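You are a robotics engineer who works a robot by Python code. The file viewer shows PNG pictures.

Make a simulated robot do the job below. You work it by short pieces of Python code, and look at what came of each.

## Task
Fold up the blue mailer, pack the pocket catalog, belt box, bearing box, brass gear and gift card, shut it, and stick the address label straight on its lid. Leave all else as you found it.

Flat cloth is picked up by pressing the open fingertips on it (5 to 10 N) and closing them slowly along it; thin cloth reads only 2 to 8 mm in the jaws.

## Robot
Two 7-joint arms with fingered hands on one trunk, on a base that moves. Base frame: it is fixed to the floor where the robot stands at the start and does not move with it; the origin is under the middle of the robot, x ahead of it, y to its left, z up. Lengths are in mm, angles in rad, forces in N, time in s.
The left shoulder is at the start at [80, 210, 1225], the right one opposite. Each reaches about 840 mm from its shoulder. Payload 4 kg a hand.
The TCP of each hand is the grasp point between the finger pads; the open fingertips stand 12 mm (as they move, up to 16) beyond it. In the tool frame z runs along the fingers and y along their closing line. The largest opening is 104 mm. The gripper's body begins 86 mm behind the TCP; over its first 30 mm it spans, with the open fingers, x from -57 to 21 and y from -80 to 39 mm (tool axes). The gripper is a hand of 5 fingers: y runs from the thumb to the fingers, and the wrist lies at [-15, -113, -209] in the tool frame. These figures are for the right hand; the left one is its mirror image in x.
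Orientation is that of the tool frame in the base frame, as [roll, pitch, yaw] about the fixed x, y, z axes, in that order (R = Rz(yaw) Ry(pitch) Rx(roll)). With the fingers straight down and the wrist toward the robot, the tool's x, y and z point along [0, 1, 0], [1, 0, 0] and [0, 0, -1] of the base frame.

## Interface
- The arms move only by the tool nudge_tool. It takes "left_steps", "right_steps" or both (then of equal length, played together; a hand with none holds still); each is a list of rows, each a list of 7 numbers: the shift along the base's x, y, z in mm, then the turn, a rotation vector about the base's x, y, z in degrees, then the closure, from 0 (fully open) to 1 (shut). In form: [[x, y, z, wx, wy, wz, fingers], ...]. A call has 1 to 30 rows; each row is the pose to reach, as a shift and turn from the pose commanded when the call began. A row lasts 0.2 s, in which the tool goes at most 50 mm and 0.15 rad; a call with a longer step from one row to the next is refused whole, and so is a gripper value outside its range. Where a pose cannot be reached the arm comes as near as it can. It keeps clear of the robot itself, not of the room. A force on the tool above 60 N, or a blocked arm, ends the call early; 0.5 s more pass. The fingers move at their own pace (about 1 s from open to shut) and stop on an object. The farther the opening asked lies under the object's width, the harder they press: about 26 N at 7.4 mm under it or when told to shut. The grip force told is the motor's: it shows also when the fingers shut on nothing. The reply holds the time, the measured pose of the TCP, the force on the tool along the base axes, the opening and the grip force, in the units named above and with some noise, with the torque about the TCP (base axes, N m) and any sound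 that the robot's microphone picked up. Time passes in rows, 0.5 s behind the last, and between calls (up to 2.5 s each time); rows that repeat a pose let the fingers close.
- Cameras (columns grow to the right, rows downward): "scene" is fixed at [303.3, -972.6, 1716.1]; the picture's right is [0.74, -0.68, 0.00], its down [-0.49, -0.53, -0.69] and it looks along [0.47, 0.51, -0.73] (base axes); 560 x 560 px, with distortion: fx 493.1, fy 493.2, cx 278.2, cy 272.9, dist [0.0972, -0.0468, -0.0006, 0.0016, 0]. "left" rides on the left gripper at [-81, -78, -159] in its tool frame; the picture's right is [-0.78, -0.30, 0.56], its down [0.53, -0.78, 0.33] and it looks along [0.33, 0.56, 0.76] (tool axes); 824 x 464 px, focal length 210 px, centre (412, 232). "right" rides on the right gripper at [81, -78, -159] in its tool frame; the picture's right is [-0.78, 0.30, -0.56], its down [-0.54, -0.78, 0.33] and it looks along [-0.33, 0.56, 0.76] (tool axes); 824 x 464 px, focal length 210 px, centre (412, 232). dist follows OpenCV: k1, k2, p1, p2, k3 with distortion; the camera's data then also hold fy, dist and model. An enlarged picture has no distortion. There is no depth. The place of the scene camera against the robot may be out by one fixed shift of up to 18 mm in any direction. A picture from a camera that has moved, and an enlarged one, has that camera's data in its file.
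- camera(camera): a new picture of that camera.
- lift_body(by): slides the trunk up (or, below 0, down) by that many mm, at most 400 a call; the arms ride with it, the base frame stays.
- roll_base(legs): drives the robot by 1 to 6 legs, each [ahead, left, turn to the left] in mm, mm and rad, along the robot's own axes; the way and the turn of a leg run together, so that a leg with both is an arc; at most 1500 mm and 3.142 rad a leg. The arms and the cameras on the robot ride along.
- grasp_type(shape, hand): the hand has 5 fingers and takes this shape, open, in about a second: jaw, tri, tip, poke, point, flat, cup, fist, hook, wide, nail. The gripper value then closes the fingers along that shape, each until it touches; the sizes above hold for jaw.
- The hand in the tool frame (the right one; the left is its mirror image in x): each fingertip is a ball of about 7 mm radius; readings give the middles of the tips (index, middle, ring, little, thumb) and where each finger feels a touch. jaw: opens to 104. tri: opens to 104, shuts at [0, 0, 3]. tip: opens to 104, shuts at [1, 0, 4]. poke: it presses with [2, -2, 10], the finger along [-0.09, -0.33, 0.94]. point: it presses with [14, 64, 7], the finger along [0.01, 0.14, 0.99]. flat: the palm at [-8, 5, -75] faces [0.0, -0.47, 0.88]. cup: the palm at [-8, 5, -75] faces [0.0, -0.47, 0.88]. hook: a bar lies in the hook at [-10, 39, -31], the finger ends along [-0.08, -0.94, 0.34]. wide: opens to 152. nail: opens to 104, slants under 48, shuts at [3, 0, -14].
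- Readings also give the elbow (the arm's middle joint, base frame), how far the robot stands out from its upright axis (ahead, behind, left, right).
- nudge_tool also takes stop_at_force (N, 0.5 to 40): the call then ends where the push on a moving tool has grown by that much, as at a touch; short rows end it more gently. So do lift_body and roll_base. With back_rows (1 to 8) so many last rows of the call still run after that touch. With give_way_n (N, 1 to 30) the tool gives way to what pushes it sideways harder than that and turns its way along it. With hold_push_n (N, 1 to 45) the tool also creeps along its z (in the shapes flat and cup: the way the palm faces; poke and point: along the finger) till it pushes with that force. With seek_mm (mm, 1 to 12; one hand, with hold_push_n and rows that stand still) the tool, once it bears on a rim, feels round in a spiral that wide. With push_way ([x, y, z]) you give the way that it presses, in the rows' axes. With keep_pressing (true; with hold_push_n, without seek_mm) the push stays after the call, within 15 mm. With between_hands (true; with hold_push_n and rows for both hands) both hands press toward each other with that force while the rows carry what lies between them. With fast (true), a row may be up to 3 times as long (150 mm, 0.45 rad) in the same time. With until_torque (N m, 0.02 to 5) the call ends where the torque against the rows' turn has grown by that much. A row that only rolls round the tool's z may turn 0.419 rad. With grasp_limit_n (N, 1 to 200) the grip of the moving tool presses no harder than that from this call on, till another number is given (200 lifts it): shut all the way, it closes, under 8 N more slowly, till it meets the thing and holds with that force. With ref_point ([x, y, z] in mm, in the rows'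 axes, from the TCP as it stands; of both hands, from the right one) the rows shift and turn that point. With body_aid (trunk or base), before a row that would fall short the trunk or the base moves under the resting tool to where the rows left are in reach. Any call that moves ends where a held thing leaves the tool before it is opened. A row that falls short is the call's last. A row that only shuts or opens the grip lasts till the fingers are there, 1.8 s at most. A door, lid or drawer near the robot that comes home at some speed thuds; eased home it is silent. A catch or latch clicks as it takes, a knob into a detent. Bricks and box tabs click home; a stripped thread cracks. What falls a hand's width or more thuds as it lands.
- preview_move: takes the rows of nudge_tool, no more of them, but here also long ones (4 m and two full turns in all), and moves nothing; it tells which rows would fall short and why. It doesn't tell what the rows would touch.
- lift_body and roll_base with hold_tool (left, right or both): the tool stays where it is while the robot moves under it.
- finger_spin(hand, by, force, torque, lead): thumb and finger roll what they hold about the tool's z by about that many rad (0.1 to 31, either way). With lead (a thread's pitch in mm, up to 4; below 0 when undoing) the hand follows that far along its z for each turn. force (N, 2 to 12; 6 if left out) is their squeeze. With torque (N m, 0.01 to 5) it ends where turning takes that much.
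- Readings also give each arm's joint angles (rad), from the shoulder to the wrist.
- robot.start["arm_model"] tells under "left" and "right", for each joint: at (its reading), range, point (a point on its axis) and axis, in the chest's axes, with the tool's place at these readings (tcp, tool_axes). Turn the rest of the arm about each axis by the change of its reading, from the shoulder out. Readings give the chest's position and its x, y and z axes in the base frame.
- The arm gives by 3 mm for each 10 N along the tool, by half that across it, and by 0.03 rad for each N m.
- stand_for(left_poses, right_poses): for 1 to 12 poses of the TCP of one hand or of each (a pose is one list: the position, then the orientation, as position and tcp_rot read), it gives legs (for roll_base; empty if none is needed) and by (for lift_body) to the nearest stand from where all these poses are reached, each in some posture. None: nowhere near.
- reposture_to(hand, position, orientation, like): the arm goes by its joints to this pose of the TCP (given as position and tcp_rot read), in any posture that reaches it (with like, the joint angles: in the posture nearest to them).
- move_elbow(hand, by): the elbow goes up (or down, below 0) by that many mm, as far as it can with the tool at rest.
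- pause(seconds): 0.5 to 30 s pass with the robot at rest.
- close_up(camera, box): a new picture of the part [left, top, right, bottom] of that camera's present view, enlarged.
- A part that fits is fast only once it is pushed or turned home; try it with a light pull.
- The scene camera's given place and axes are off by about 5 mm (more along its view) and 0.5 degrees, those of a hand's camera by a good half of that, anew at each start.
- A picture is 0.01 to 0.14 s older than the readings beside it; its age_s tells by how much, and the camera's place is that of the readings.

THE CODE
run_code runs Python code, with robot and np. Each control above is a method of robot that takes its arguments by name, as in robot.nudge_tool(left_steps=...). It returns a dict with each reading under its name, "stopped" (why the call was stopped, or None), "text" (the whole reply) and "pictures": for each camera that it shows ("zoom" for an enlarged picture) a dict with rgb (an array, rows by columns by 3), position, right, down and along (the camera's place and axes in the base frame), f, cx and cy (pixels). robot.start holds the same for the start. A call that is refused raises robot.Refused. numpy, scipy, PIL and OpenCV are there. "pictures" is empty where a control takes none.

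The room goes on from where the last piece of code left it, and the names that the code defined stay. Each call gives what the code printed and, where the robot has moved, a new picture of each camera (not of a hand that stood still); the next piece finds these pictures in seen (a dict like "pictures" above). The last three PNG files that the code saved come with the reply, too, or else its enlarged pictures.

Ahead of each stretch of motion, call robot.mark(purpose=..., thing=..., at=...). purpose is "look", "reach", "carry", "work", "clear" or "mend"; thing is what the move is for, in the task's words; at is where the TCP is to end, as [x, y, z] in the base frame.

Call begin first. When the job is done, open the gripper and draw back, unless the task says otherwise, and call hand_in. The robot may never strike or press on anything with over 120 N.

Request:
begin()

```text
The code runs in /workdir/runs/start0.
t: 0.0
left_position: [610.5, 69.9, 1042.9]
left_tcp_rot: [-3.141, -0.001, 1.571]
left_wrist_force: [0.6, -0.4, -0.1]
left_ft_torque: [0.05, 0.0, 0.02]
left_finger_gap: 103.7
left_grip_force: 0.0
left_shape: jaw
left_fingertips: [[-6.4, 58.4, 2.6], [10.4, 59.0, 3.9], [28.0, 60.1, -0.2], [43.2, 57.7, -18.8], [0.0, -59.1, 1.4]]
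left_joint angles: [-0.232, 0.941, -0.094, 1.401, -0.112, -1.719, 0.26]
left_elbow: [302.8, 158.7, 1031.5]
right_position: [502.3, -314.4, 1125.7]
right_tcp_rot: [-3.14, -0.002, 1.571]
right_wrist_force: [0.4, 0.2, -0.9]
right_ft_torque: [0.0, 0.01, -0.02]
right_finger_gap: 103.4
right_grip_force: 0.0
right_shape: jaw
right_fingertips: [[6.7, 58.1, 2.9], [-12.2, 59.0, 4.0], [-28.1, 58.3, 0.4], [-42.8, 56.7, -18.7], [-0.2, -59.1, 1.5]]
right_joint angles: [0.724, 1.08, -0.438, 1.782, 0.684, -2.016, 0.175]
right_elbow: [265.6, -388.4, 1068.1]
trunk travel left (down, up): [-600.0, 240.0]
robot x, y, heading: [-0.8, -4.7, 0.005]
stands out: [686.0, 270.0, 287.0, 455.0]
chest position: [3.3, -0.7, 1225.4]
chest axes: [[1.0, 0.0, -0.003], [0.0, 1.0, 0.0009], [0.003, -0.0009, 1.0]]
at 0 s; pictures: scene, right, left
```

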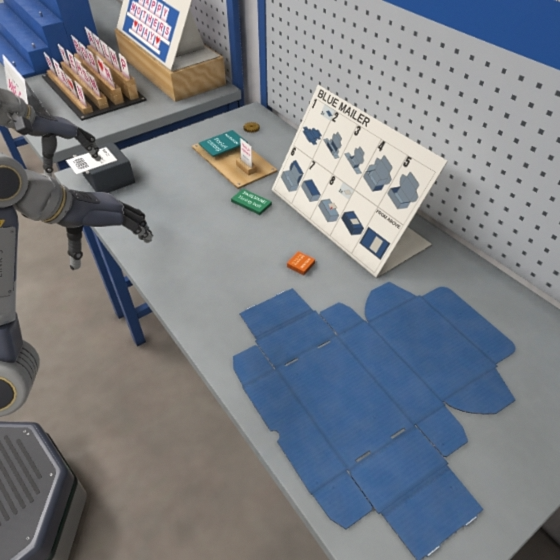

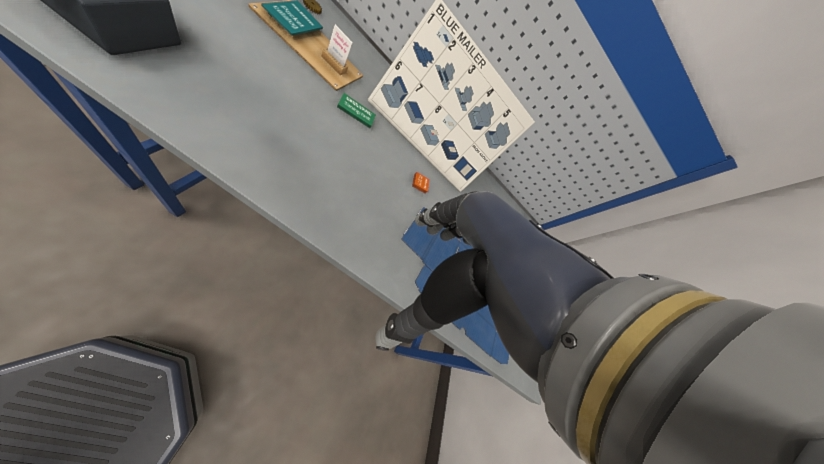

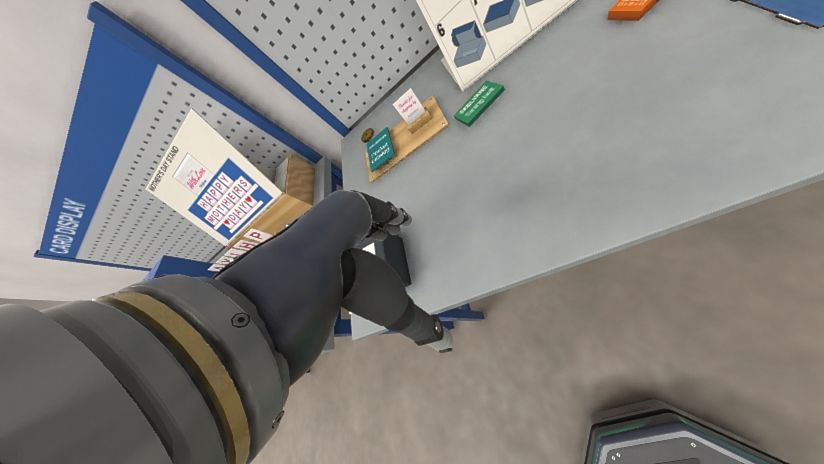

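```python
from PIL import Image
import cv2, json
def save(p,name):
    Image.fromarray(np.asarray(p['rgb']).astype(np.uint8)).save(name)
def zoom(cam,box,name=None):
    r=robot.close_up(camera=cam,box=box)
    p=r['pictures']['zoom']
    if name: save(p,name)
    return p
print(robot.start.keys())
print(robot.start['arm_model'])
for k,v in robot.start['pictures'].items():
    print(k,{a:b for a,b in v.items() if a!='rgb'})
z1=zoom('scene',[265,80,455,280],'z1.png')
z2=zoom('scene',[220,270,530,560],'z2.png')
z3=zoom('scene',[170,100,330,280],'z3.png')
print({a:b for a,b in z1.items() if a!='rgb'}, z1['rgb'].shape)
```

```text
dict_keys(['stopped', 'text', 't', 'left_position', 'left_tcp_rot', 'left_wrist_force', 'left_ft_torque', 'left_finger_gap', 'left_grip_force', 'left_shape', 'left_fingertips', 'left_joint angles', 'left_elbow', 'right_position', 'right_tcp_rot', 'right_wrist_force', 'right_ft_torque', 'right_finger_gap', 'right_grip_force', 'right_shape', 'right_fingertips', 'right_joint angles', 'right_elbow', 'trunk travel left (down, up)', 'robot x, y, heading', 'stands out', 'chest position', 'chest axes', 'pictures', 'arm_model'])
{'left': {'at': [-0.23213, 0.94126, -0.09407, 1.40132, -0.11153, -1.7188, 0.26005], 'range': [[-1.8675, 1.8675], [-1.15192, 2.16421], [-2.56563, 2.56563], [0.03491, 2.56563], [-2.86234, 2.86234], [-2.00713, 2.00713], [-3.00197, 3.00197]], 'point': [[76.1, 211.2, 70.1], [76.3, 211.2, 0.1], [147.3, 194.4, -52.6], [301.9, 159.7, -191.9], [352.7, 138.3, -110.8], [489.7, 86.5, 31.2], [532.1, 86.5, -24.5]], 'axis': [[-0.003, 0.0009, 1.0], [-0.23, -0.9732, 0.0002], [-0.7884, 0.1865, 0.5863], [-0.2826, -0.9562, -0.0759], [-0.6716, 0.2537, -0.6961], [-0.2046, -0.9665, -0.1548], [-0.6052, 0.0006, 0.796]], 'slides': [False, False, False, False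, False, False, False], 'tcp': [604.1, 71.4, -177.5], 'tool_axes': [[-0.0001, 1.0, -0.0008], [1.0, 0.0001, 0.0043], [0.0043, -0.0008, -1.0]]}, 'right': {'at': [0.72414, 1.08036, -0.43843, 1.78128, 0.68382, -2.01568, 0.17471], 'range': [[-1.8675, 1.8675], [-1.15192, 2.16421], [-2.56563, 2.56563], [0.03491, 2.56563], [-2.86234, 2.86234], [-2.00713, 2.00713], [-3.00197, 3.00197]], 'point': [[76.1, -208.8, 70.5], [76.3, -208.8, 0.5], [135.9, -261.5, -41.6], [263.0, -385.0, -156.0], [290.5, -358.6, -65.7], [381.6, -326.4, 114.0], [424.0, -326.5, 58.3]], 'axis': [[0.003, -0.0009, -1.0], [-0.6625, -0.7491, -0.0013], [0.6622, -0.5848, -0.4684], [-0.4512, -0.8103, 0.3739], [0.4467, 0.1576, 0.8807], [0.1384, -0.9847, 0.1061], [0.6057, -0.0006, -0.7957]], 'slides': [False, False, False, False, False, False, False], 'tcp': [496.1, -311.6, -94.7], 'tool_axes': [[0.0, 1.0, -0.0008], [1.0, 0.0, 0.0049], [0.0049, -0.0008, -1.0]]}}
scene {'position': array([ 303.3, -972.6, 1716.1]), 'right': array([ 0.7351, -0.678 ,  0.    ]), 'down': array([-0.4926, -0.5341, -0.6871]), 'along': array([ 0.4658,  0.5051, -0.7266]), 'f': 493.1, 'cx': 278.2, 'cy': 272.9, 'fy': 493.2, 'dist': array([ 0.0972, -0.0468, -0.0006,  0.0016,  0.    ]), 'model': 'radial', 'age_s': 0.02}
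right {'position': array([ 425.1, -231.9, 1285.9]), 'right': array([ 0.2959, -0.777 ,  0.5557]), 'down': array([-0.7774, -0.5339, -0.3327]), 'along': array([ 0.5551, -0.3335, -0.7619]), 'f': 209.6, 'cx': 412.0, 'cy': 232.0, 'age_s': 0.039}
left {'position': array([ 532.8,  -11.2, 1202.8]), 'right': array([-0.2966, -0.7753, -0.5575]), 'down': array([-0.7776,  0.535 , -0.3302]), 'along': array([ 0.5544,  0.3356, -0.7617]), 'f': 209.6, 'cx': 412.0, 'cy': 232.0, 'age_s': 0.037}
{'position': array([ 303.3, -972.6, 1716.1]), 'right': array([ 0.7351, -0.678 ,  0.    ]), 'down': array([-0.4926, -0.5341, -0.6871]), 'along': array([ 0.4658,  0.5051, -0.7266]), 'f': 1399.7, 'cx': 51.0, 'cy': 539.8, 'age_s': 0.02} (560, 560, 3)
at 0 s; pictures: z1.png, z2.png, z3.png
```

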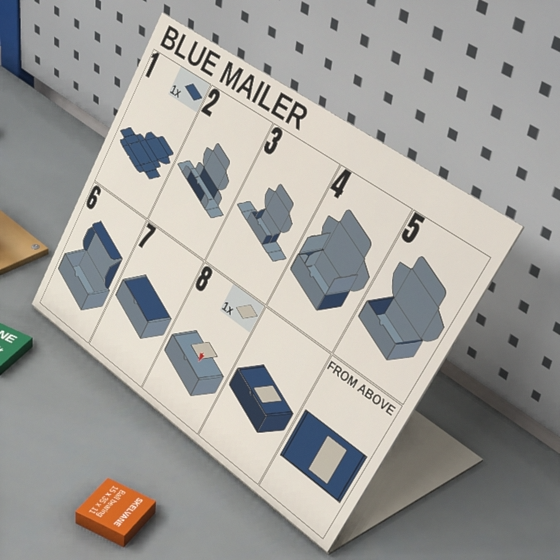

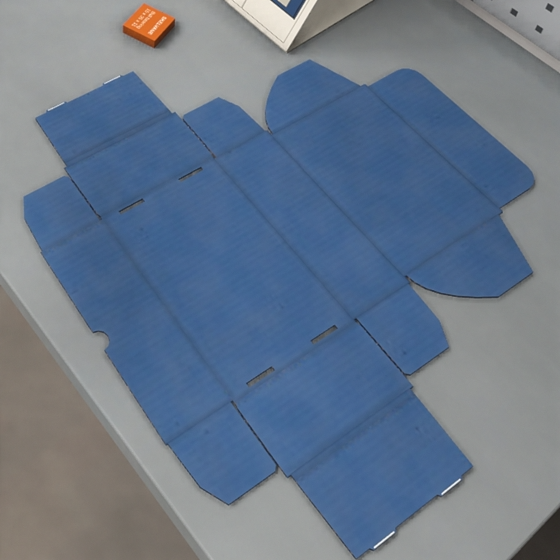

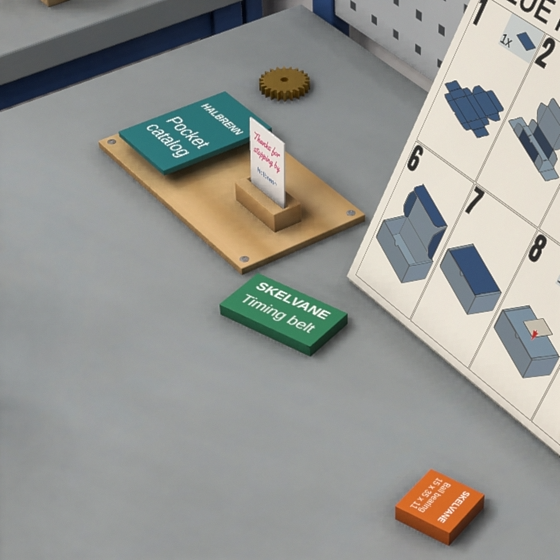

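```python
za=zoom('scene',[295,105,375,185],'za.png')
zb=zoom('scene',[345,140,435,230],'zb.png')
zc=zoom('scene',[275,150,355,230],'zc.png')
```

```text
at 0 s; pictures: za.png, zb.png, zc.png
```

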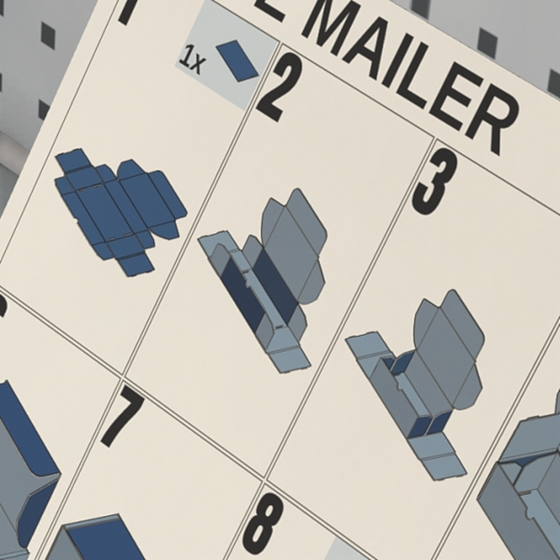

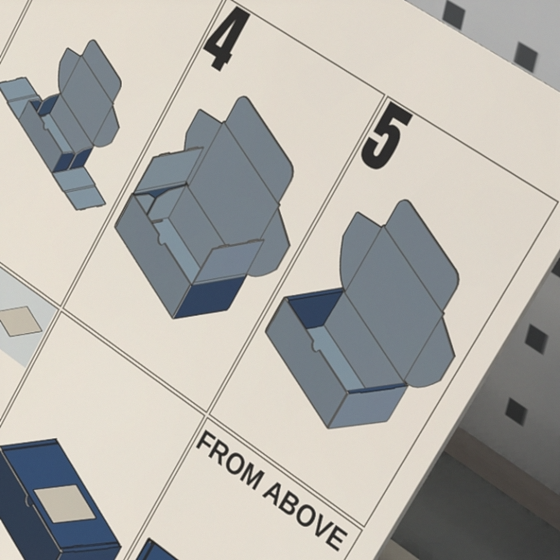

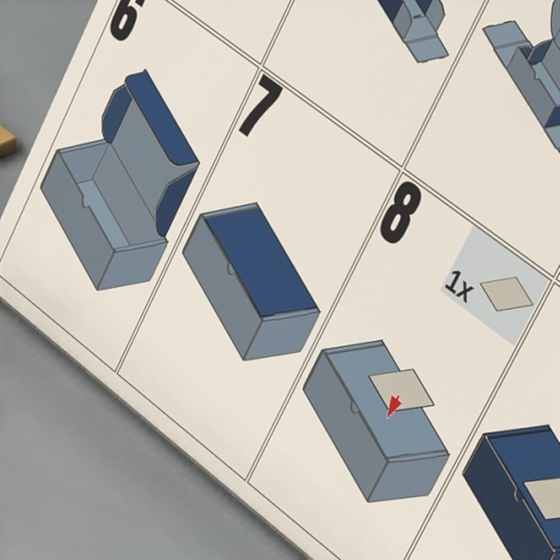

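```python
zd=zoom('scene',[315,180,405,270],'zd.png')
ze=zoom('scene',[55,120,145,210],'ze.png')
zf=zoom('scene',[185,110,285,210],'zf.png')
```

```text
at 0 s; pictures: zd.png, ze.png, zf.png
```

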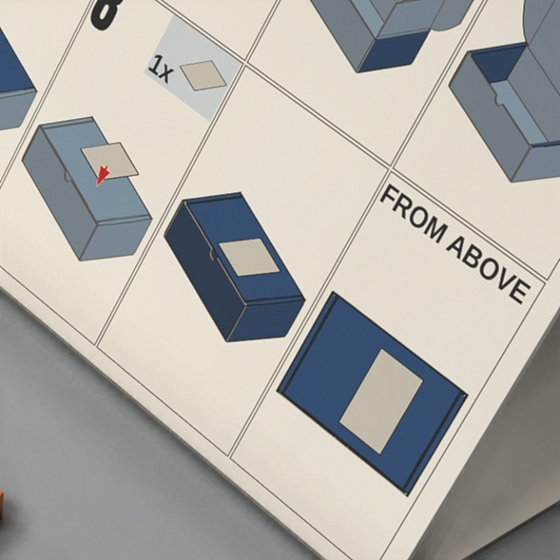

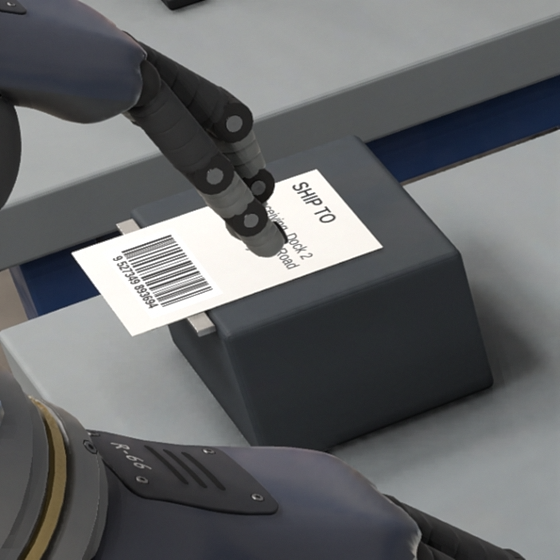

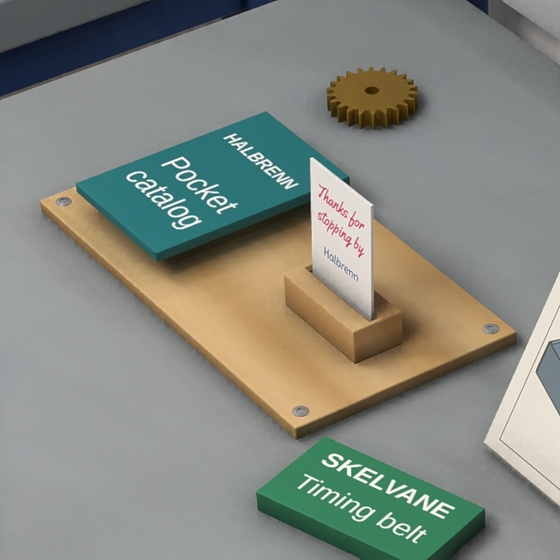

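```python
def ray(p,u,v):
    if 'dist' in p and p.get('dist') is not None and np.any(p['dist']):
        K=np.array([[p['f'],0,p['cx']],[0,p.get('fy',p['f']),p['cy']],[0,0,1]])
        x,y=cv2.undistortPoints(np.array([[[u,v]]],float),K,np.array(p['dist']))[0,0]
    else:
        x=(u-p['cx'])/p['f']; y=(v-p['cy'])/p['f']
    d=x*np.array(p['right'])+y*np.array(p['down'])+np.array(p['along'])
    return np.array(p['position'],float), d/np.linalg.norm(d)
def onz(p,u,v,z):
    o,d=ray(p,u,v); return o+d*(z-o[2])/d[2]
def proj(p,P):
    P=np.atleast_2d(np.array(P,float))-np.array(p['position'])
    X=P@np.array(p['right']);Y=P@np.array(p['down']);Z=P@np.array(p['along'])
    x=X/Z;y=Y/Z
    if 'dist' in p and p.get('dist') is not None:
        k1,k2,p1,p2,k3=p['dist']; r2=x*x+y*y; s=1+k1*r2+k2*r2**2+k3*r2**3
        x,y=x*s+2*p1*x*y+p2*(r2+2*x*x), y*s+p1*(r2+2*y*y)+2*p2*x*y
    return np.stack([x*p['f']+p['cx'],y*p.get('fy',p['f'])+p['cy']],1)
def tri(*obs):
    A=np.zeros((3,3));b=np.zeros(3);rs=[]
    for p,u,v in obs:
        o,d=ray(p,u,v);M=np.eye(3)-np.outer(d,d);A+=M;b+=M@o;rs.append((o,d))
    X=np.linalg.solve(A,b)
    return X,[round(float(np.linalg.norm(np.cross(X-o,d))),1) for o,d in rs]
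np.set_printoptions(precision=1,suppress=True)
l1=zoom('left',[350,70,520,190],'l1.png')
r1=zoom('right',[240,0,440,200],'r1.png')
r2=zoom('right',[370,150,490,270],'r2.png')
print(l1['rgb'].shape,r1['rgb'].shape)
```

```text
(464, 824, 3) (464, 824, 3)
at 0 s; pictures: l1.png, r1.png, r2.png
```

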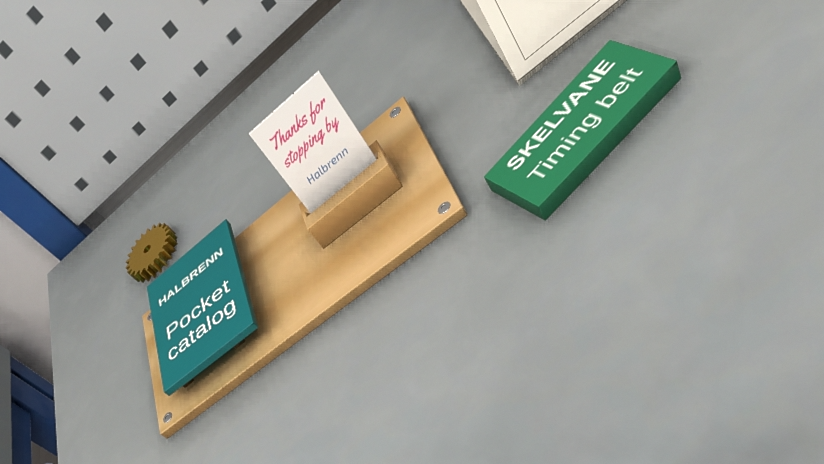

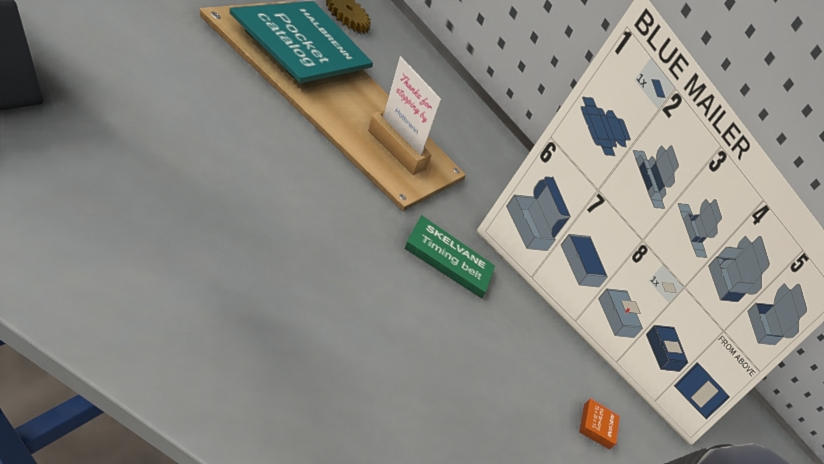

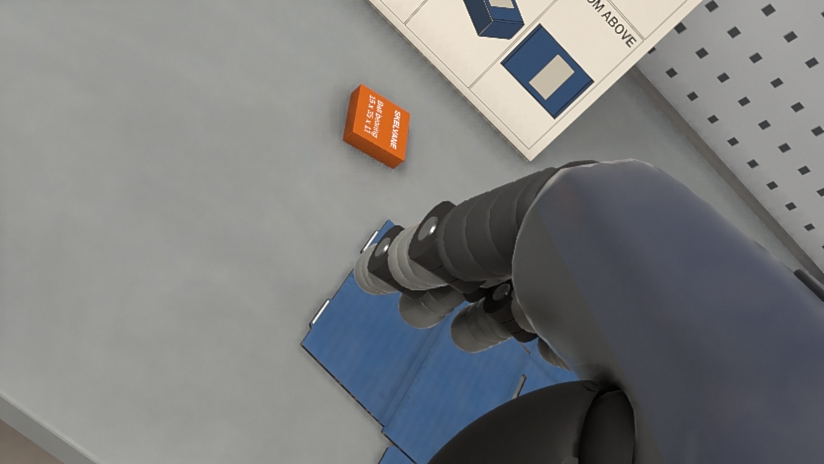

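```python
# screws on wood plate: zf (scene), l1, r1
pts={
'screwA(near,right)':[(zf,300.5,411),(l1,444,208),(r1,402,197)],
'screwB(far,right)':[(zf,491,329),(l1,395,112),(r1,455,171)],
'screwC(near,left)':[(zf,63,202),(l1,167.5,416.5),(r1,217,15.5)],
'card TL':[(zf,311,157),(l1,250,133),(r1,401,56)],
'card TR':[(zf,373,204),(l1,319,71),(r1,440,99)],
'belt far-left top':[(zf,324,437),(l1,None,None),(r1,421,216)],
'sign BL':[(zf,485,442),(l1,519,82),(r1,478,231)],
'cat near right top':[(zf,158,255),(l1,254,324),(r1,300,80)],
'cat far right top':[(zf,349,173),(l1,227,220),(r1,372,63)],
}
for k,o in pts.items():
    o=[x for x in o if x[1] is not None]
    print(k,tri(*o), tri(*o[1:]) if len(o)==3 else '')
print('blank corner',tri((z2,36,118),(r2,301,344)), tri((z2,134,72),(r2,388,220)))
print('sign BR',tri((z1,330,552),(r2,530,160)))
```

```text
screwA(near,right) (array([1008.1,  -40.4,  855.3]), [2.3, 3.3, 1.6]) (array([1009.9,  -40.6,  852.7]), [2.3, 2.3])
screwB(far,right) (array([1128.6,  -53.7,  855.1]), [2.6, 2.7, 1.5]) (array([1133.7,  -53.9,  850.8]), [1.5, 1.5])
screwC(near,left) (array([1035.4,  200. ,  855.8]), [1.9, 4.3, 4.4]) (array([1054.7,  210. ,  841.7]), [3.5, 3.5])
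card TL (array([1080.6,   29.4,  941.7]), [2.3, 3.7, 2.9]) (array([1091.8,   31.3,  935.2]), [2.6, 2.6])
card TR (array([1075.7,  -24.7,  940.7]), [2.5, 3.1, 1.6]) (array([1080.2,  -24.6,  937.2]), [2.0, 2.0])
belt far-left top (array([998.8, -71. , 861.9]), [1.1, 1.1]) 
sign BL (array([1061.9, -122.6,  852.7]), [3.1, 4.3, 2.7]) (array([1069.3, -123.6,  846.1]), [2.8, 2.8])
cat near right top (array([1029. ,  103.1,  869.8]), [2.4, 3.4, 2.4]) (array([1036.9,  105.7,  863.1]), [2.3, 2.3])
cat far right top (array([1152.3,   88.7,  872.8]), [4.2, 4.6, 2.9]) (array([1165.4,   91.7,  863.6]), [2.7, 2.7])
blank corner (array([ 709.3, -402.7,  846.9]), [2.2, 2.2]) (array([ 849.1, -430.6,  848. ]), [1.9, 1.9])
sign BR (array([1016.7, -543.8,  853.7]), [2.0, 2.0])
at 0 s; pictures: none, as the robot has not moved
```

```python
def ortho(p,z,x0,x1,y0,y1,s=1.5,name=None,grid=50):
    # picture: up = +x, left = +y
    H=int((x1-x0)*s);W=int((y1-y0)*s)
    vv,uu=np.mgrid[0:H,0:W]
    P=np.stack([x1-vv/s,y1-uu/s,np.full(vv.shape,z,float)],-1).reshape(-1,3)
    uv=proj(p,P).reshape(H,W,2).astype(np.float32)
    im=cv2.remap(np.asarray(p['rgb']).astype(np.uint8),uv[...,0],uv[...,1],cv2.INTER_CUBIC)
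    im=np.ascontiguousarray(im)
    if grid:
        for x in range(int(np.ceil(x0/grid)*grid),int(x1)+1,grid):
            v=int((x1-x)*s);cv2.line(im,(0,v),(12,v),(255,255,0),1);cv2.putText(im,str(x),(14,v+4),0,0.4,(255,255,0),1)
        for y in range(int(np.ceil(y0/grid)*grid),int(y1)+1,grid):
            u=int((y1-y)*s);cv2.line(im,(u,0),(u,12),(255,255,0),1);cv2.putText(im,str(y),(u-15,24),0,0.4,(255,255,0),1)
    if name: Image.fromarray(im).save(name)
    return im
ortho(z2,850,500,1100,-1100,-350,1.6,'o1.png')
sc0=robot.start['pictures']['scene']
ortho(sc0,850,400,1400,-1200,500,0.8,'o2.png',100);
```

```text
at 0 s; pictures: o1.png, o2.png
```

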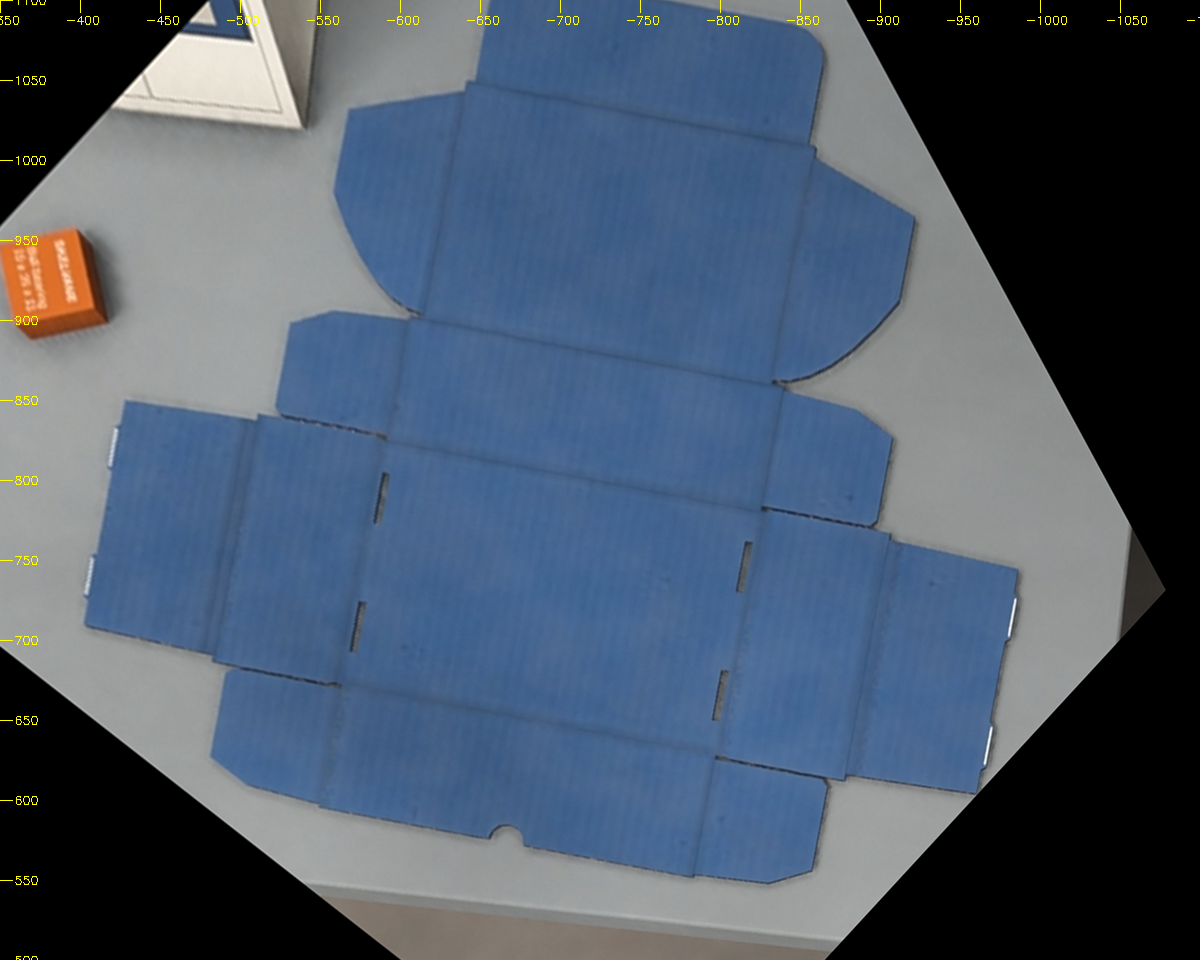

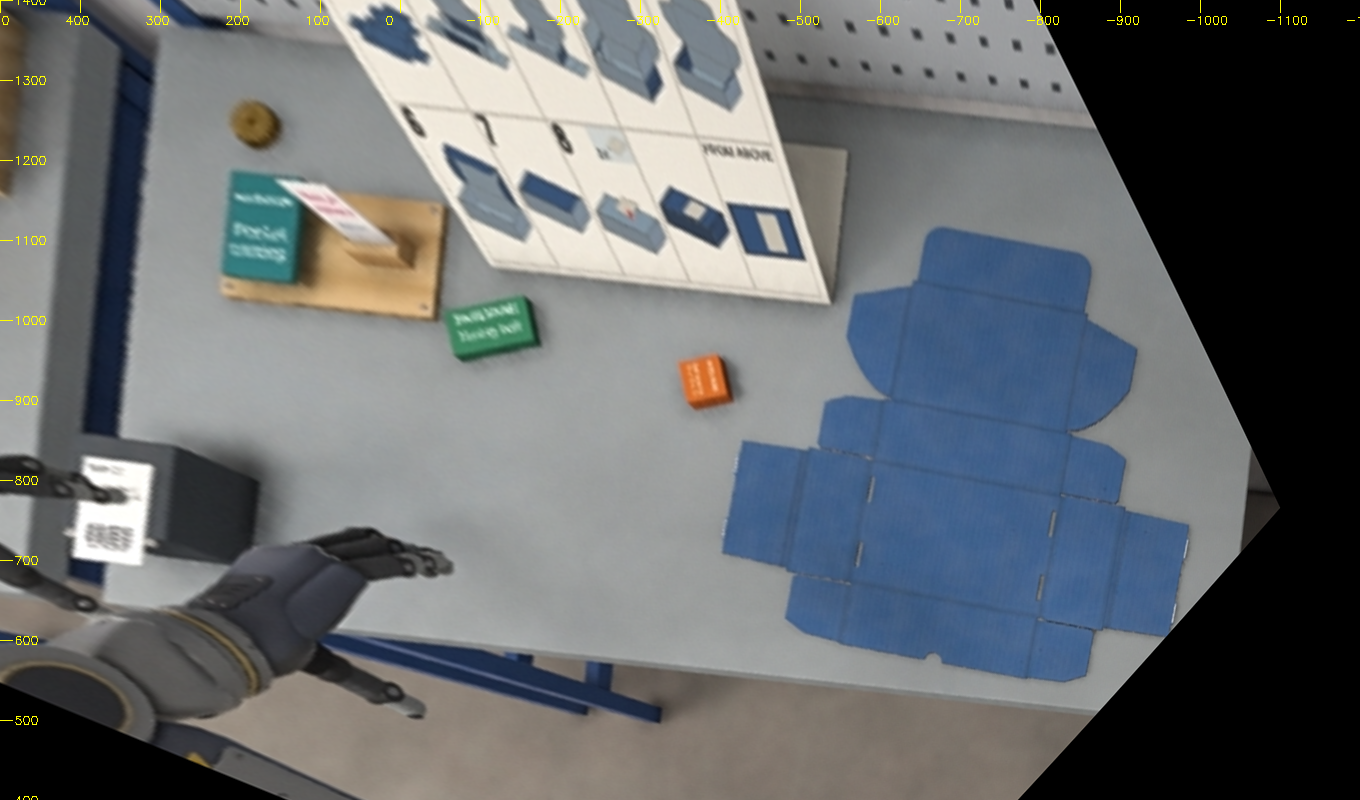

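```python
b1=zoom('scene',[225,330,325,430],'b1.png')
b2=zoom('scene',[300,440,420,560],'b2.png')
b3=zoom('scene',[400,340,520,460],'b3.png')
```

```text
at 0 s; pictures: b1.png, b2.png, b3.png
```

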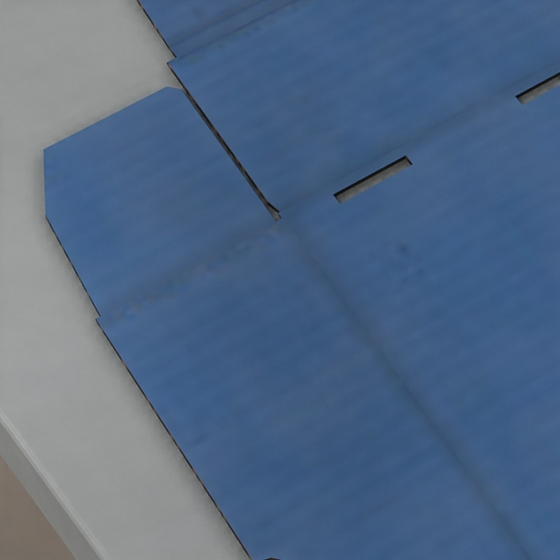

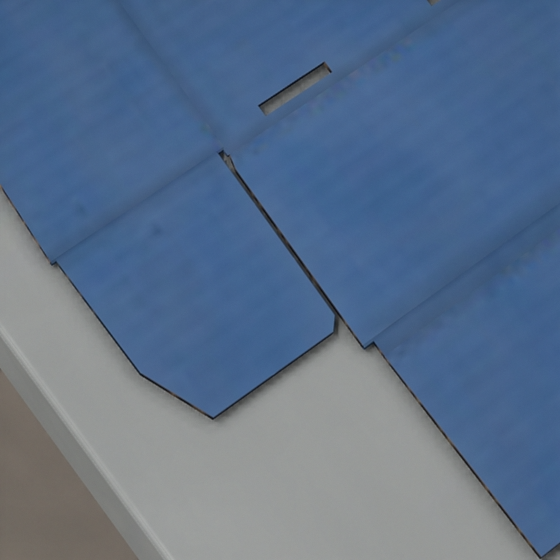

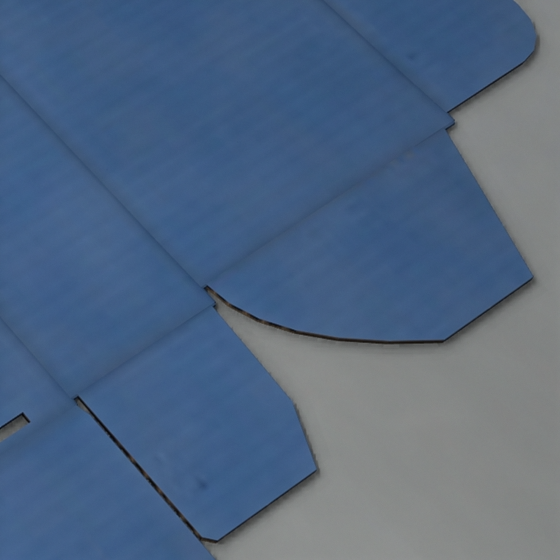

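```python
b4=zoom('scene',[235,275,335,375],'b4.png')
b5=zoom('scene',[310,270,430,390],'b5.png')
b6=zoom('scene',[380,450,490,560],'b6.png')
```

```text
at 0 s; pictures: b4.png, b5.png, b6.png
```

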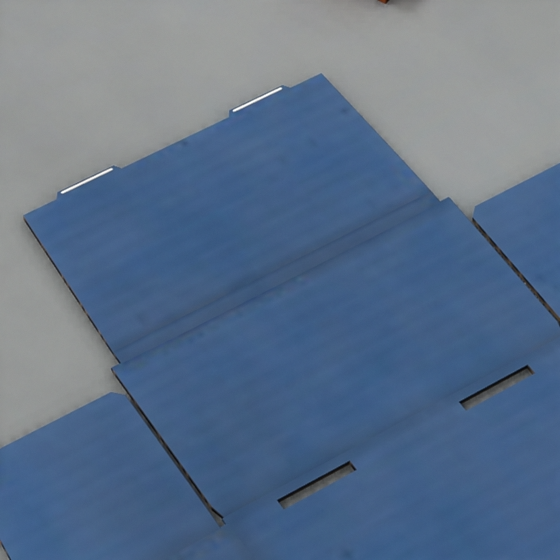

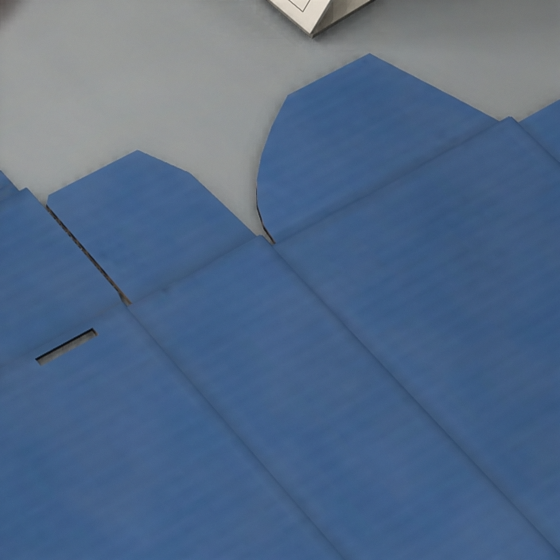

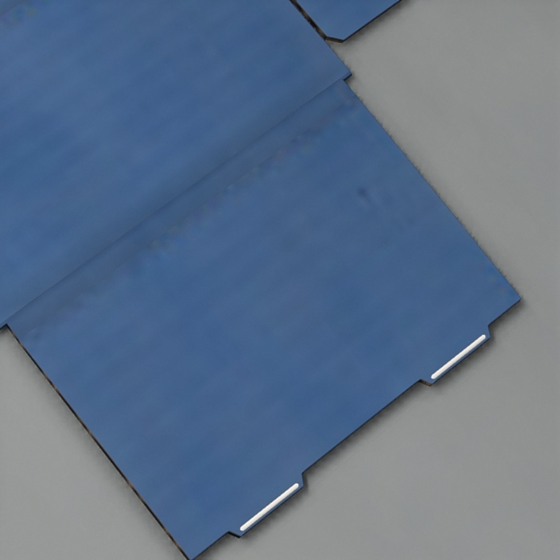

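```python
ZT=848.
def W(p,u,v,z=850.): return onz(p,u,v,z)
c={'FLslit':W(b1,279,217),'FRslit':W(b2,222,153),'BRslit':W(b3,77,398),'BLslit':W(b5,130,303)}
for k,v in c.items(): print(k,v)
C0=np.mean(list(c.values()),0)
e=(c['FLslit']-c['FRslit'])+(c['BLslit']-c['BRslit']); a1=np.arctan2(e[1],e[0])-np.pi/2
e=(c['BLslit']-c['FLslit'])+(c['BRslit']-c['FRslit']); a2=np.arctan2(e[1],e[0])
print(C0,np.degrees([a1,a2]))
TH0=a1
def toB(P,C=None,th=None):
    C=C0 if C is None else C; th=TH0 if th is None else th
    d=np.array(P)-C; return np.array([d[0]*np.cos(th)+d[1]*np.sin(th),-d[0]*np.sin(th)+d[1]*np.cos(th)])
L=[('FLslit',b1,279,217),('FRslit',b2,222,153),('BRslit',b3,77,398),('BLslit',b5,130,303),
('front wall top L',b1,96,319),('front wall top R',b2,53,263),('ear FL root',b1,100,315),('ear FL a',b1,46,216),('ear FL b',b1,44,149),('ear FL c',b1,168,87),('ear FL d',b1,182,89),
('ear FR a',b2,140,373),('ear FR b',b2,213,416),('ear FR c',b2,335,330),('ear FR d',b2,336,316),
('side L top F',b4,111,368),('side L top B',b4,449,198),('inner L root F',b4,121,361),('inner L end F',b4,24,215),('inner L end B',b4,322,73),
('tabL F1',b4,58,193),('tabL F2',b4,115,165),('tabL B1',b4,230,111),('tabL B2',b4,284,85),
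('slotLF a',b4,278,499),('slotLF b',b4,351,462),('slotLF c',b4,356,468),('slotLB a',b4,460,401),('slotLB b',b4,528,366),
('side R top F',b2,367,347),('side R top B',b6,352,75),('inner R end B',b6,521,298),('inner R end F',b2,541,557),
('back top R',b3,216,305),('lid root R',b3,205,287),('lid root L',b5,273,243),('back top L',b5,259,235),
('lid front R',b3,455,123),('lid front L',b5,512,117),('wing R a',b3,444,128),('wing R b',b3,533,278),('wing R c',b3,443,341),('wing R mid',b3,320,335),('wing L b',b5,370,54),('wing L c',b5,288,95),
('tuck root R',b3,448,111),('tuck R corner',b3,536,50),('ear BR a',b3,295,403),('ear BR b',b3,318,469),('ear BR c',b3,219,540),('tuck far',z2,418,72),('tuck far2',z2,525,165),('notch',z2,107,338)]
for n,p,u,v in L: print(n,toB(W(p,u,v)))
print('table edge',[onz(b1,0,410,848),onz(b1,103,556,848),onz(b2,0,322,848),onz(b2,168,556,848)])
```

```text
FLslit [ 671.9 -562.7  850. ]
FRslit [ 626.8 -798.1  850. ]
BRslit [ 782.7 -827.   850. ]
BLslit [ 827.7 -591.9  850. ]
[ 727.3 -694.9  850. ] [-10.8 -10.6]
FLslit [-79.2 119.5]
FRslit [ -79.2 -120.2]
BRslit [  79.2 -119.3]
BLslit [ 79.2 120. ]
front wall top L [-156.3  117.9]
front wall top R [-155.1 -119.9]
ear FL root [-154.3  118.5]
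ear FL a [-151.2  164.7]
ear FL b [-138.   190.7]
ear FL c [-84.9 190.5]
ear FL d [-80.9 186.9]
ear FR a [-150.4 -166.7]
ear FR b [-137.2 -191.3]
ear FR c [ -83.4 -191.4]
ear FR d [ -80.1 -187.9]
side L top F [-79.6 200.6]
side L top B [ 77.7 201.1]
inner L root F [-74.7 201.4]
inner L end F [-71.9 283.7]
inner L end B [ 70.9 284.5]
tabL F1 [-54.8 286.4]
tabL F2 [-27.9 286.9]
tabL B1 [ 27.1 287. ]
tabL B2 [ 53.8 287.3]
slotLF a [-56.8 117.4]
slotLF b [-25.2 116.7]
slotLF c [-25.1 113.6]
slotLB a [ 24.9 117.8]
slotLB b [ 56.2 117.3]
side R top F [ -77.5 -201.8]
side R top B [  78.2 -201.3]
inner R end B [  71.7 -283.1]
inner R end F [ -71.  -283.7]
back top R [ 155.4 -118.8]
lid root R [ 157.4 -110.5]
lid root L [157.2 112.5]
back top L [154.6 119.7]
lid front R [ 306.4 -110.1]
lid front L [307.2 111.6]
wing R a [ 300.4 -109.4]
wing R b [ 275.2 -178.8]
wing R c [ 221.7 -178.8]
wing R mid [ 181.5 -150.7]
wing L b [275.3 181. ]
wing L c [222.4 181.3]
tuck root R [ 308.6 -104.3]
tuck R corner [ 366.8 -102.8]
ear BR a [ 151.1 -166.4]
ear BR b [ 138.4 -190.7]
ear BR c [  85.4 -191. ]
tuck far [378.4  91.6]
tuck far2 [378.9 -79.3]
notch [-147.    -2.6]
table edge [array([ 549.4, -553.6,  848. ]), array([ 541.2, -618.9,  848. ]), array([ 524.7, -784.7,  848. ]), array([ 513.8, -875.8,  848. ])]
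at 0 s; pictures: none, as the robot has not moved
```

```python
from scipy.spatial.transform import Rotation as Rot, Slerp
from scipy.optimize import least_squares
AM=robot.start['arm_model']
def fk_chest(h,q,full=False):
    m=AM[h];R=np.eye(3);t=np.zeros(3);pts=[]
    for i in range(7):
        a=np.array(m['axis'][i]);p=np.array(m['point'][i])
        pts.append(R@p+t)
        Ri=Rot.from_rotvec(a/np.linalg.norm(a)*(q[i]-m['at'][i])).as_matrix()
        t=R@(p-Ri@p)+t;R=R@Ri
    T=np.array(m['tool_axes']).T
    if full: return R@np.array(m['tcp'])+t,R@T,pts
    return R@np.array(m['tcp'])+t,R@T
def ik_chest(h,P,R,q0=None,n=6):
    m=AM[h];lo,hi=np.array(m['range']).T;best=None
    rng=np.random.default_rng(0)
    for k in range(n):
        qi=np.array(m['at'] if q0 is None else q0) if k==0 else lo+(hi-lo)*(0.2+0.6*rng.random(7))
        qi=np.clip(qi,lo+0.03,hi-0.03)
        def f(q):
            p,r=fk_chest(h,q)
            return np.r_[(p-P),300*Rot.from_matrix(r@R.T).as_rotvec(),0.6*((q-(lo+hi)/2)/((hi-lo)/2))**3]
        s=least_squares(f,qi,bounds=(lo+0.02,hi-0.02),max_nfev=60)
        e=np.linalg.norm(s.fun[:6])
        if best is None or e<best[0]-0.5: best=(e,s.x)
        if best[0]<1: break
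    return best
S=robot.start
print(S['chest position'],S['chest axes'])
for h in('left','right'):
    p,r=fk_chest(h,S[h+'_joint angles']); print(np.array(S['chest axes']).T@p+S['chest position'],S[h+'_position'])
R0=np.array([[0,1,0],[1,0,0],[0,0,-1.]]).T
def Rz(d): return Rot.from_euler('z',d,degrees=True).as_matrix()
def Ry(d): return Rot.from_euler('y',d,degrees=True).as_matrix()
def Rx(d): return Rot.from_euler('x',d,degrees=True).as_matrix()
# test reach in the box frame, chest at (-D,0,zc)
np.set_printoptions(precision=2,suppress=True)
tests=[('R',(0,-120,40),90,0),('R',(0,-290,0),90,0),('R',(-156,-60,0),0,0),('R',(0,0,0),0,0),('R',(0,0,0),60,0),('R',(150,-150,0),0,0),('R',(220,-180,0),90,0),('R',(220,-180,0),45,0),('R',(100,-160,40),120,0),('R',(250,0,100),30,0)]
for D,zc in[(520,1225),(470,1225),(470,1325),(420,1325),(520,1325)]:
    out=[]
    for h,p,yaw,pit in tests:
        e,q=ik_chest('right',np.array([p[0]+D,p[1],p[2]+848-zc]),Rz(yaw)@Ry(pit)@R0,n=2)
        out.append(round(e))
    print(D,zc,out)
```

```text
[3.3, -0.7, 1225.4] [[1.0, 0.0, -0.003], [0.0, 1.0, 0.0009], [0.003, -0.0009, 1.0]]
[ 606.8   71.1 1045.9] [610.5, 69.9, 1042.9]
[ 499.  -312.1 1128.9] [502.3, -314.4, 1125.7]
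520 1225 [0, 0, 0, 0, 0, 0, 83, 18, 23, 20]
470 1225 [0, 0, 0, 0, 0, 0, 45, 0, 0, 0]
470 1325 [0, 0, 0, 0, 0, 0, 72, 9, 8, 0]
420 1325 [0, 0, 0, 0, 0, 0, 36, 0, 0, 0]
520 1325 [0, 0, 0, 0, 0, 0, 109, 48, 45, 37]
at 0 s; pictures: none, as the robot has not moved
```

```python
s1=zoom('scene',[0,280,280,560],'s1.png')
r3=zoom('right',[0,200,560,464],'r3.png')
rp=S['pictures']['right'];lp=S['pictures']['left']
for z in (150,250,300):
    print(z,onz(sc0,80,480,z),onz(sc0,50,425,z),onz(rp,200,410,z),onz(rp,190,355,z))
print('legs',onz(sc0,137,345,0),onz(rp,180,213,0),onz(rp,133,187,0),onz(lp,480,318,0))
```

```text
150 [ 264.68 -114.56  150.  ] [276.92 119.19 150.  ] [ 139.17 -232.61  150.  ] [ 267.46 -102.45  150.  ]
250 [ 267.15 -169.35  250.  ] [278.6   49.48 250.  ] [ 164.35 -232.55  250.  ] [ 281.34 -113.84  250.  ]
300 [ 268.38 -196.75  300.  ] [279.44  14.62 300.  ] [ 176.93 -232.52  300.  ] [ 288.28 -119.54  300.  ]
legs [688.52 315.71   0.  ] [709.66 317.03   0.  ] [720.13 501.24   0.  ] [688.02 327.51   0.  ]
at 0 s; pictures: s1.png, r3.png
```

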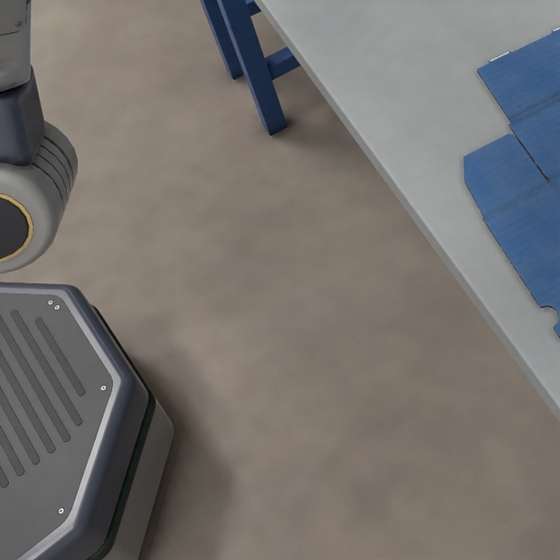

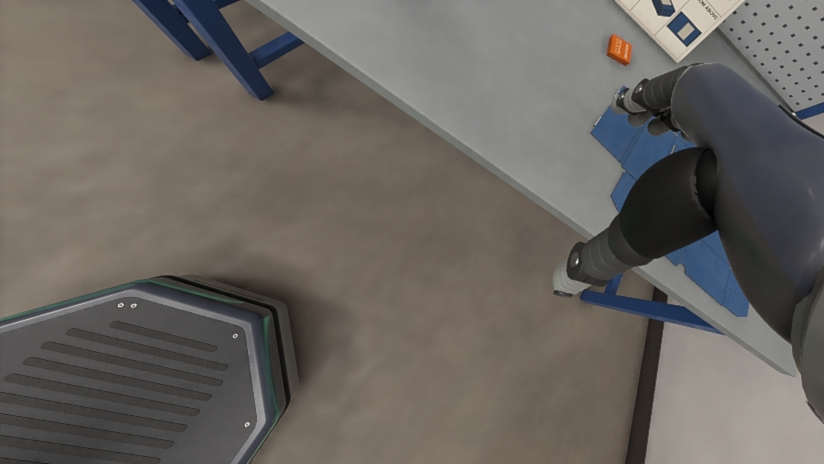

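```python
i_bear=zoom('scene',[270,232,332,294]);i_belt=zoom('scene',[220,170,282,232]);i_card=zoom('scene',[215,125,285,195]);i_cat=zoom('scene',[190,110,260,180]);i_gear=zoom('scene',[222,97,282,157])
LAST=dict(S)
def upd(r):
    global LAST
    LAST.update({k:v for k,v in r.items() if k!='pictures'}); return r
def leg_to(x,y,h):
    x0,y0,h0=LAST['robot x, y, heading']
    d=Rot.from_euler('z',-h0).as_matrix()[:2,:2]@np.array([x-x0,y-y0]);t=h-h0
    V=np.eye(2) if abs(t)<1e-4 else np.array([[np.sin(t),-(1-np.cos(t))],[1-np.cos(t),np.sin(t)]])/t
    a=np.linalg.solve(V,d);return [float(a[0]),float(a[1]),float(t)]
def Bw(p,C=None,th=None):
    C=C0 if C is None else C; th=TH0 if th is None else th
    return np.array([C[0]+p[0]*np.cos(th)-p[1]*np.sin(th),C[1]+p[0]*np.sin(th)+p[1]*np.cos(th),ZT+p[2]])
st=Bw([-480,0,0]);print(st,leg_to(st[0],st[1],TH0))
robot.mark(purpose='reach',thing='blue mailer',at=[870,-645,1043])
r=upd(robot.roll_base(legs=[leg_to(st[0],st[1],TH0)]));print(r['text'])
```

```text
[ 255.84 -604.68  848.  ] [311.20257385479385, -574.7445667680688, -0.19415271474975715]
t: 4.1
left_position: [869.3, -651.1, 1044.4]
left_tcp_rot: [-3.139, -0.004, 1.373]
left_wrist_force: [-0.1, 0.5, 0.7]
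left_ft_torque: [0.01, 0.02, -0.01]
left_finger_gap: 104.1
left_grip_force: 0.0
left_shape: jaw
left_fingertips: [[-6.4, 58.4, 2.6], [10.4, 59.0, 3.9], [28.0, 60.1, -0.2], [43.2, 57.7, -18.8], [0.0, -59.1, 1.4]]
left_joint angles: [-0.232, 0.942, -0.094, 1.4, -0.112, -1.719, 0.26]
left_elbow: [589.3, -506.5, 1032.7]
right_position: [688.9, -1007.7, 1126.1]
right_tcp_rot: [-3.139, -0.004, 1.372]
right_wrist_force: [0.4, 0.1, 0.5]
right_ft_torque: [0.01, 0.01, 0.02]
right_finger_gap: 103.4
right_grip_force: 0.0
right_shape: jaw
right_fingertips: [[6.7, 58.1, 2.9], [-12.2, 59.0, 4.0], [-28.1, 58.3, 0.4], [-42.8, 56.7, -18.7], [-0.2, -59.1, 1.5]]
right_joint angles: [0.724, 1.08, -0.438, 1.78, 0.684, -2.018, 0.176]
right_elbow: [441.0, -1029.6, 1066.3]
trunk travel left (down, up): [-600.0, 240.0]
robot x, y, heading: [256.7, -600.5, -0.198]
stands out: [687.0, 270.0, 286.0, 455.0]
chest position: [260.3, -603.1, 1225.5]
chest axes: [[0.9808, -0.1951, -0.0033], [0.1951, 0.9808, 0.0015], [0.0029, -0.0021, 1.0]]
at 4 s; pictures: scene, right, left, 024_zoom.png, 025_zoom.png, 026_zoom.png
```

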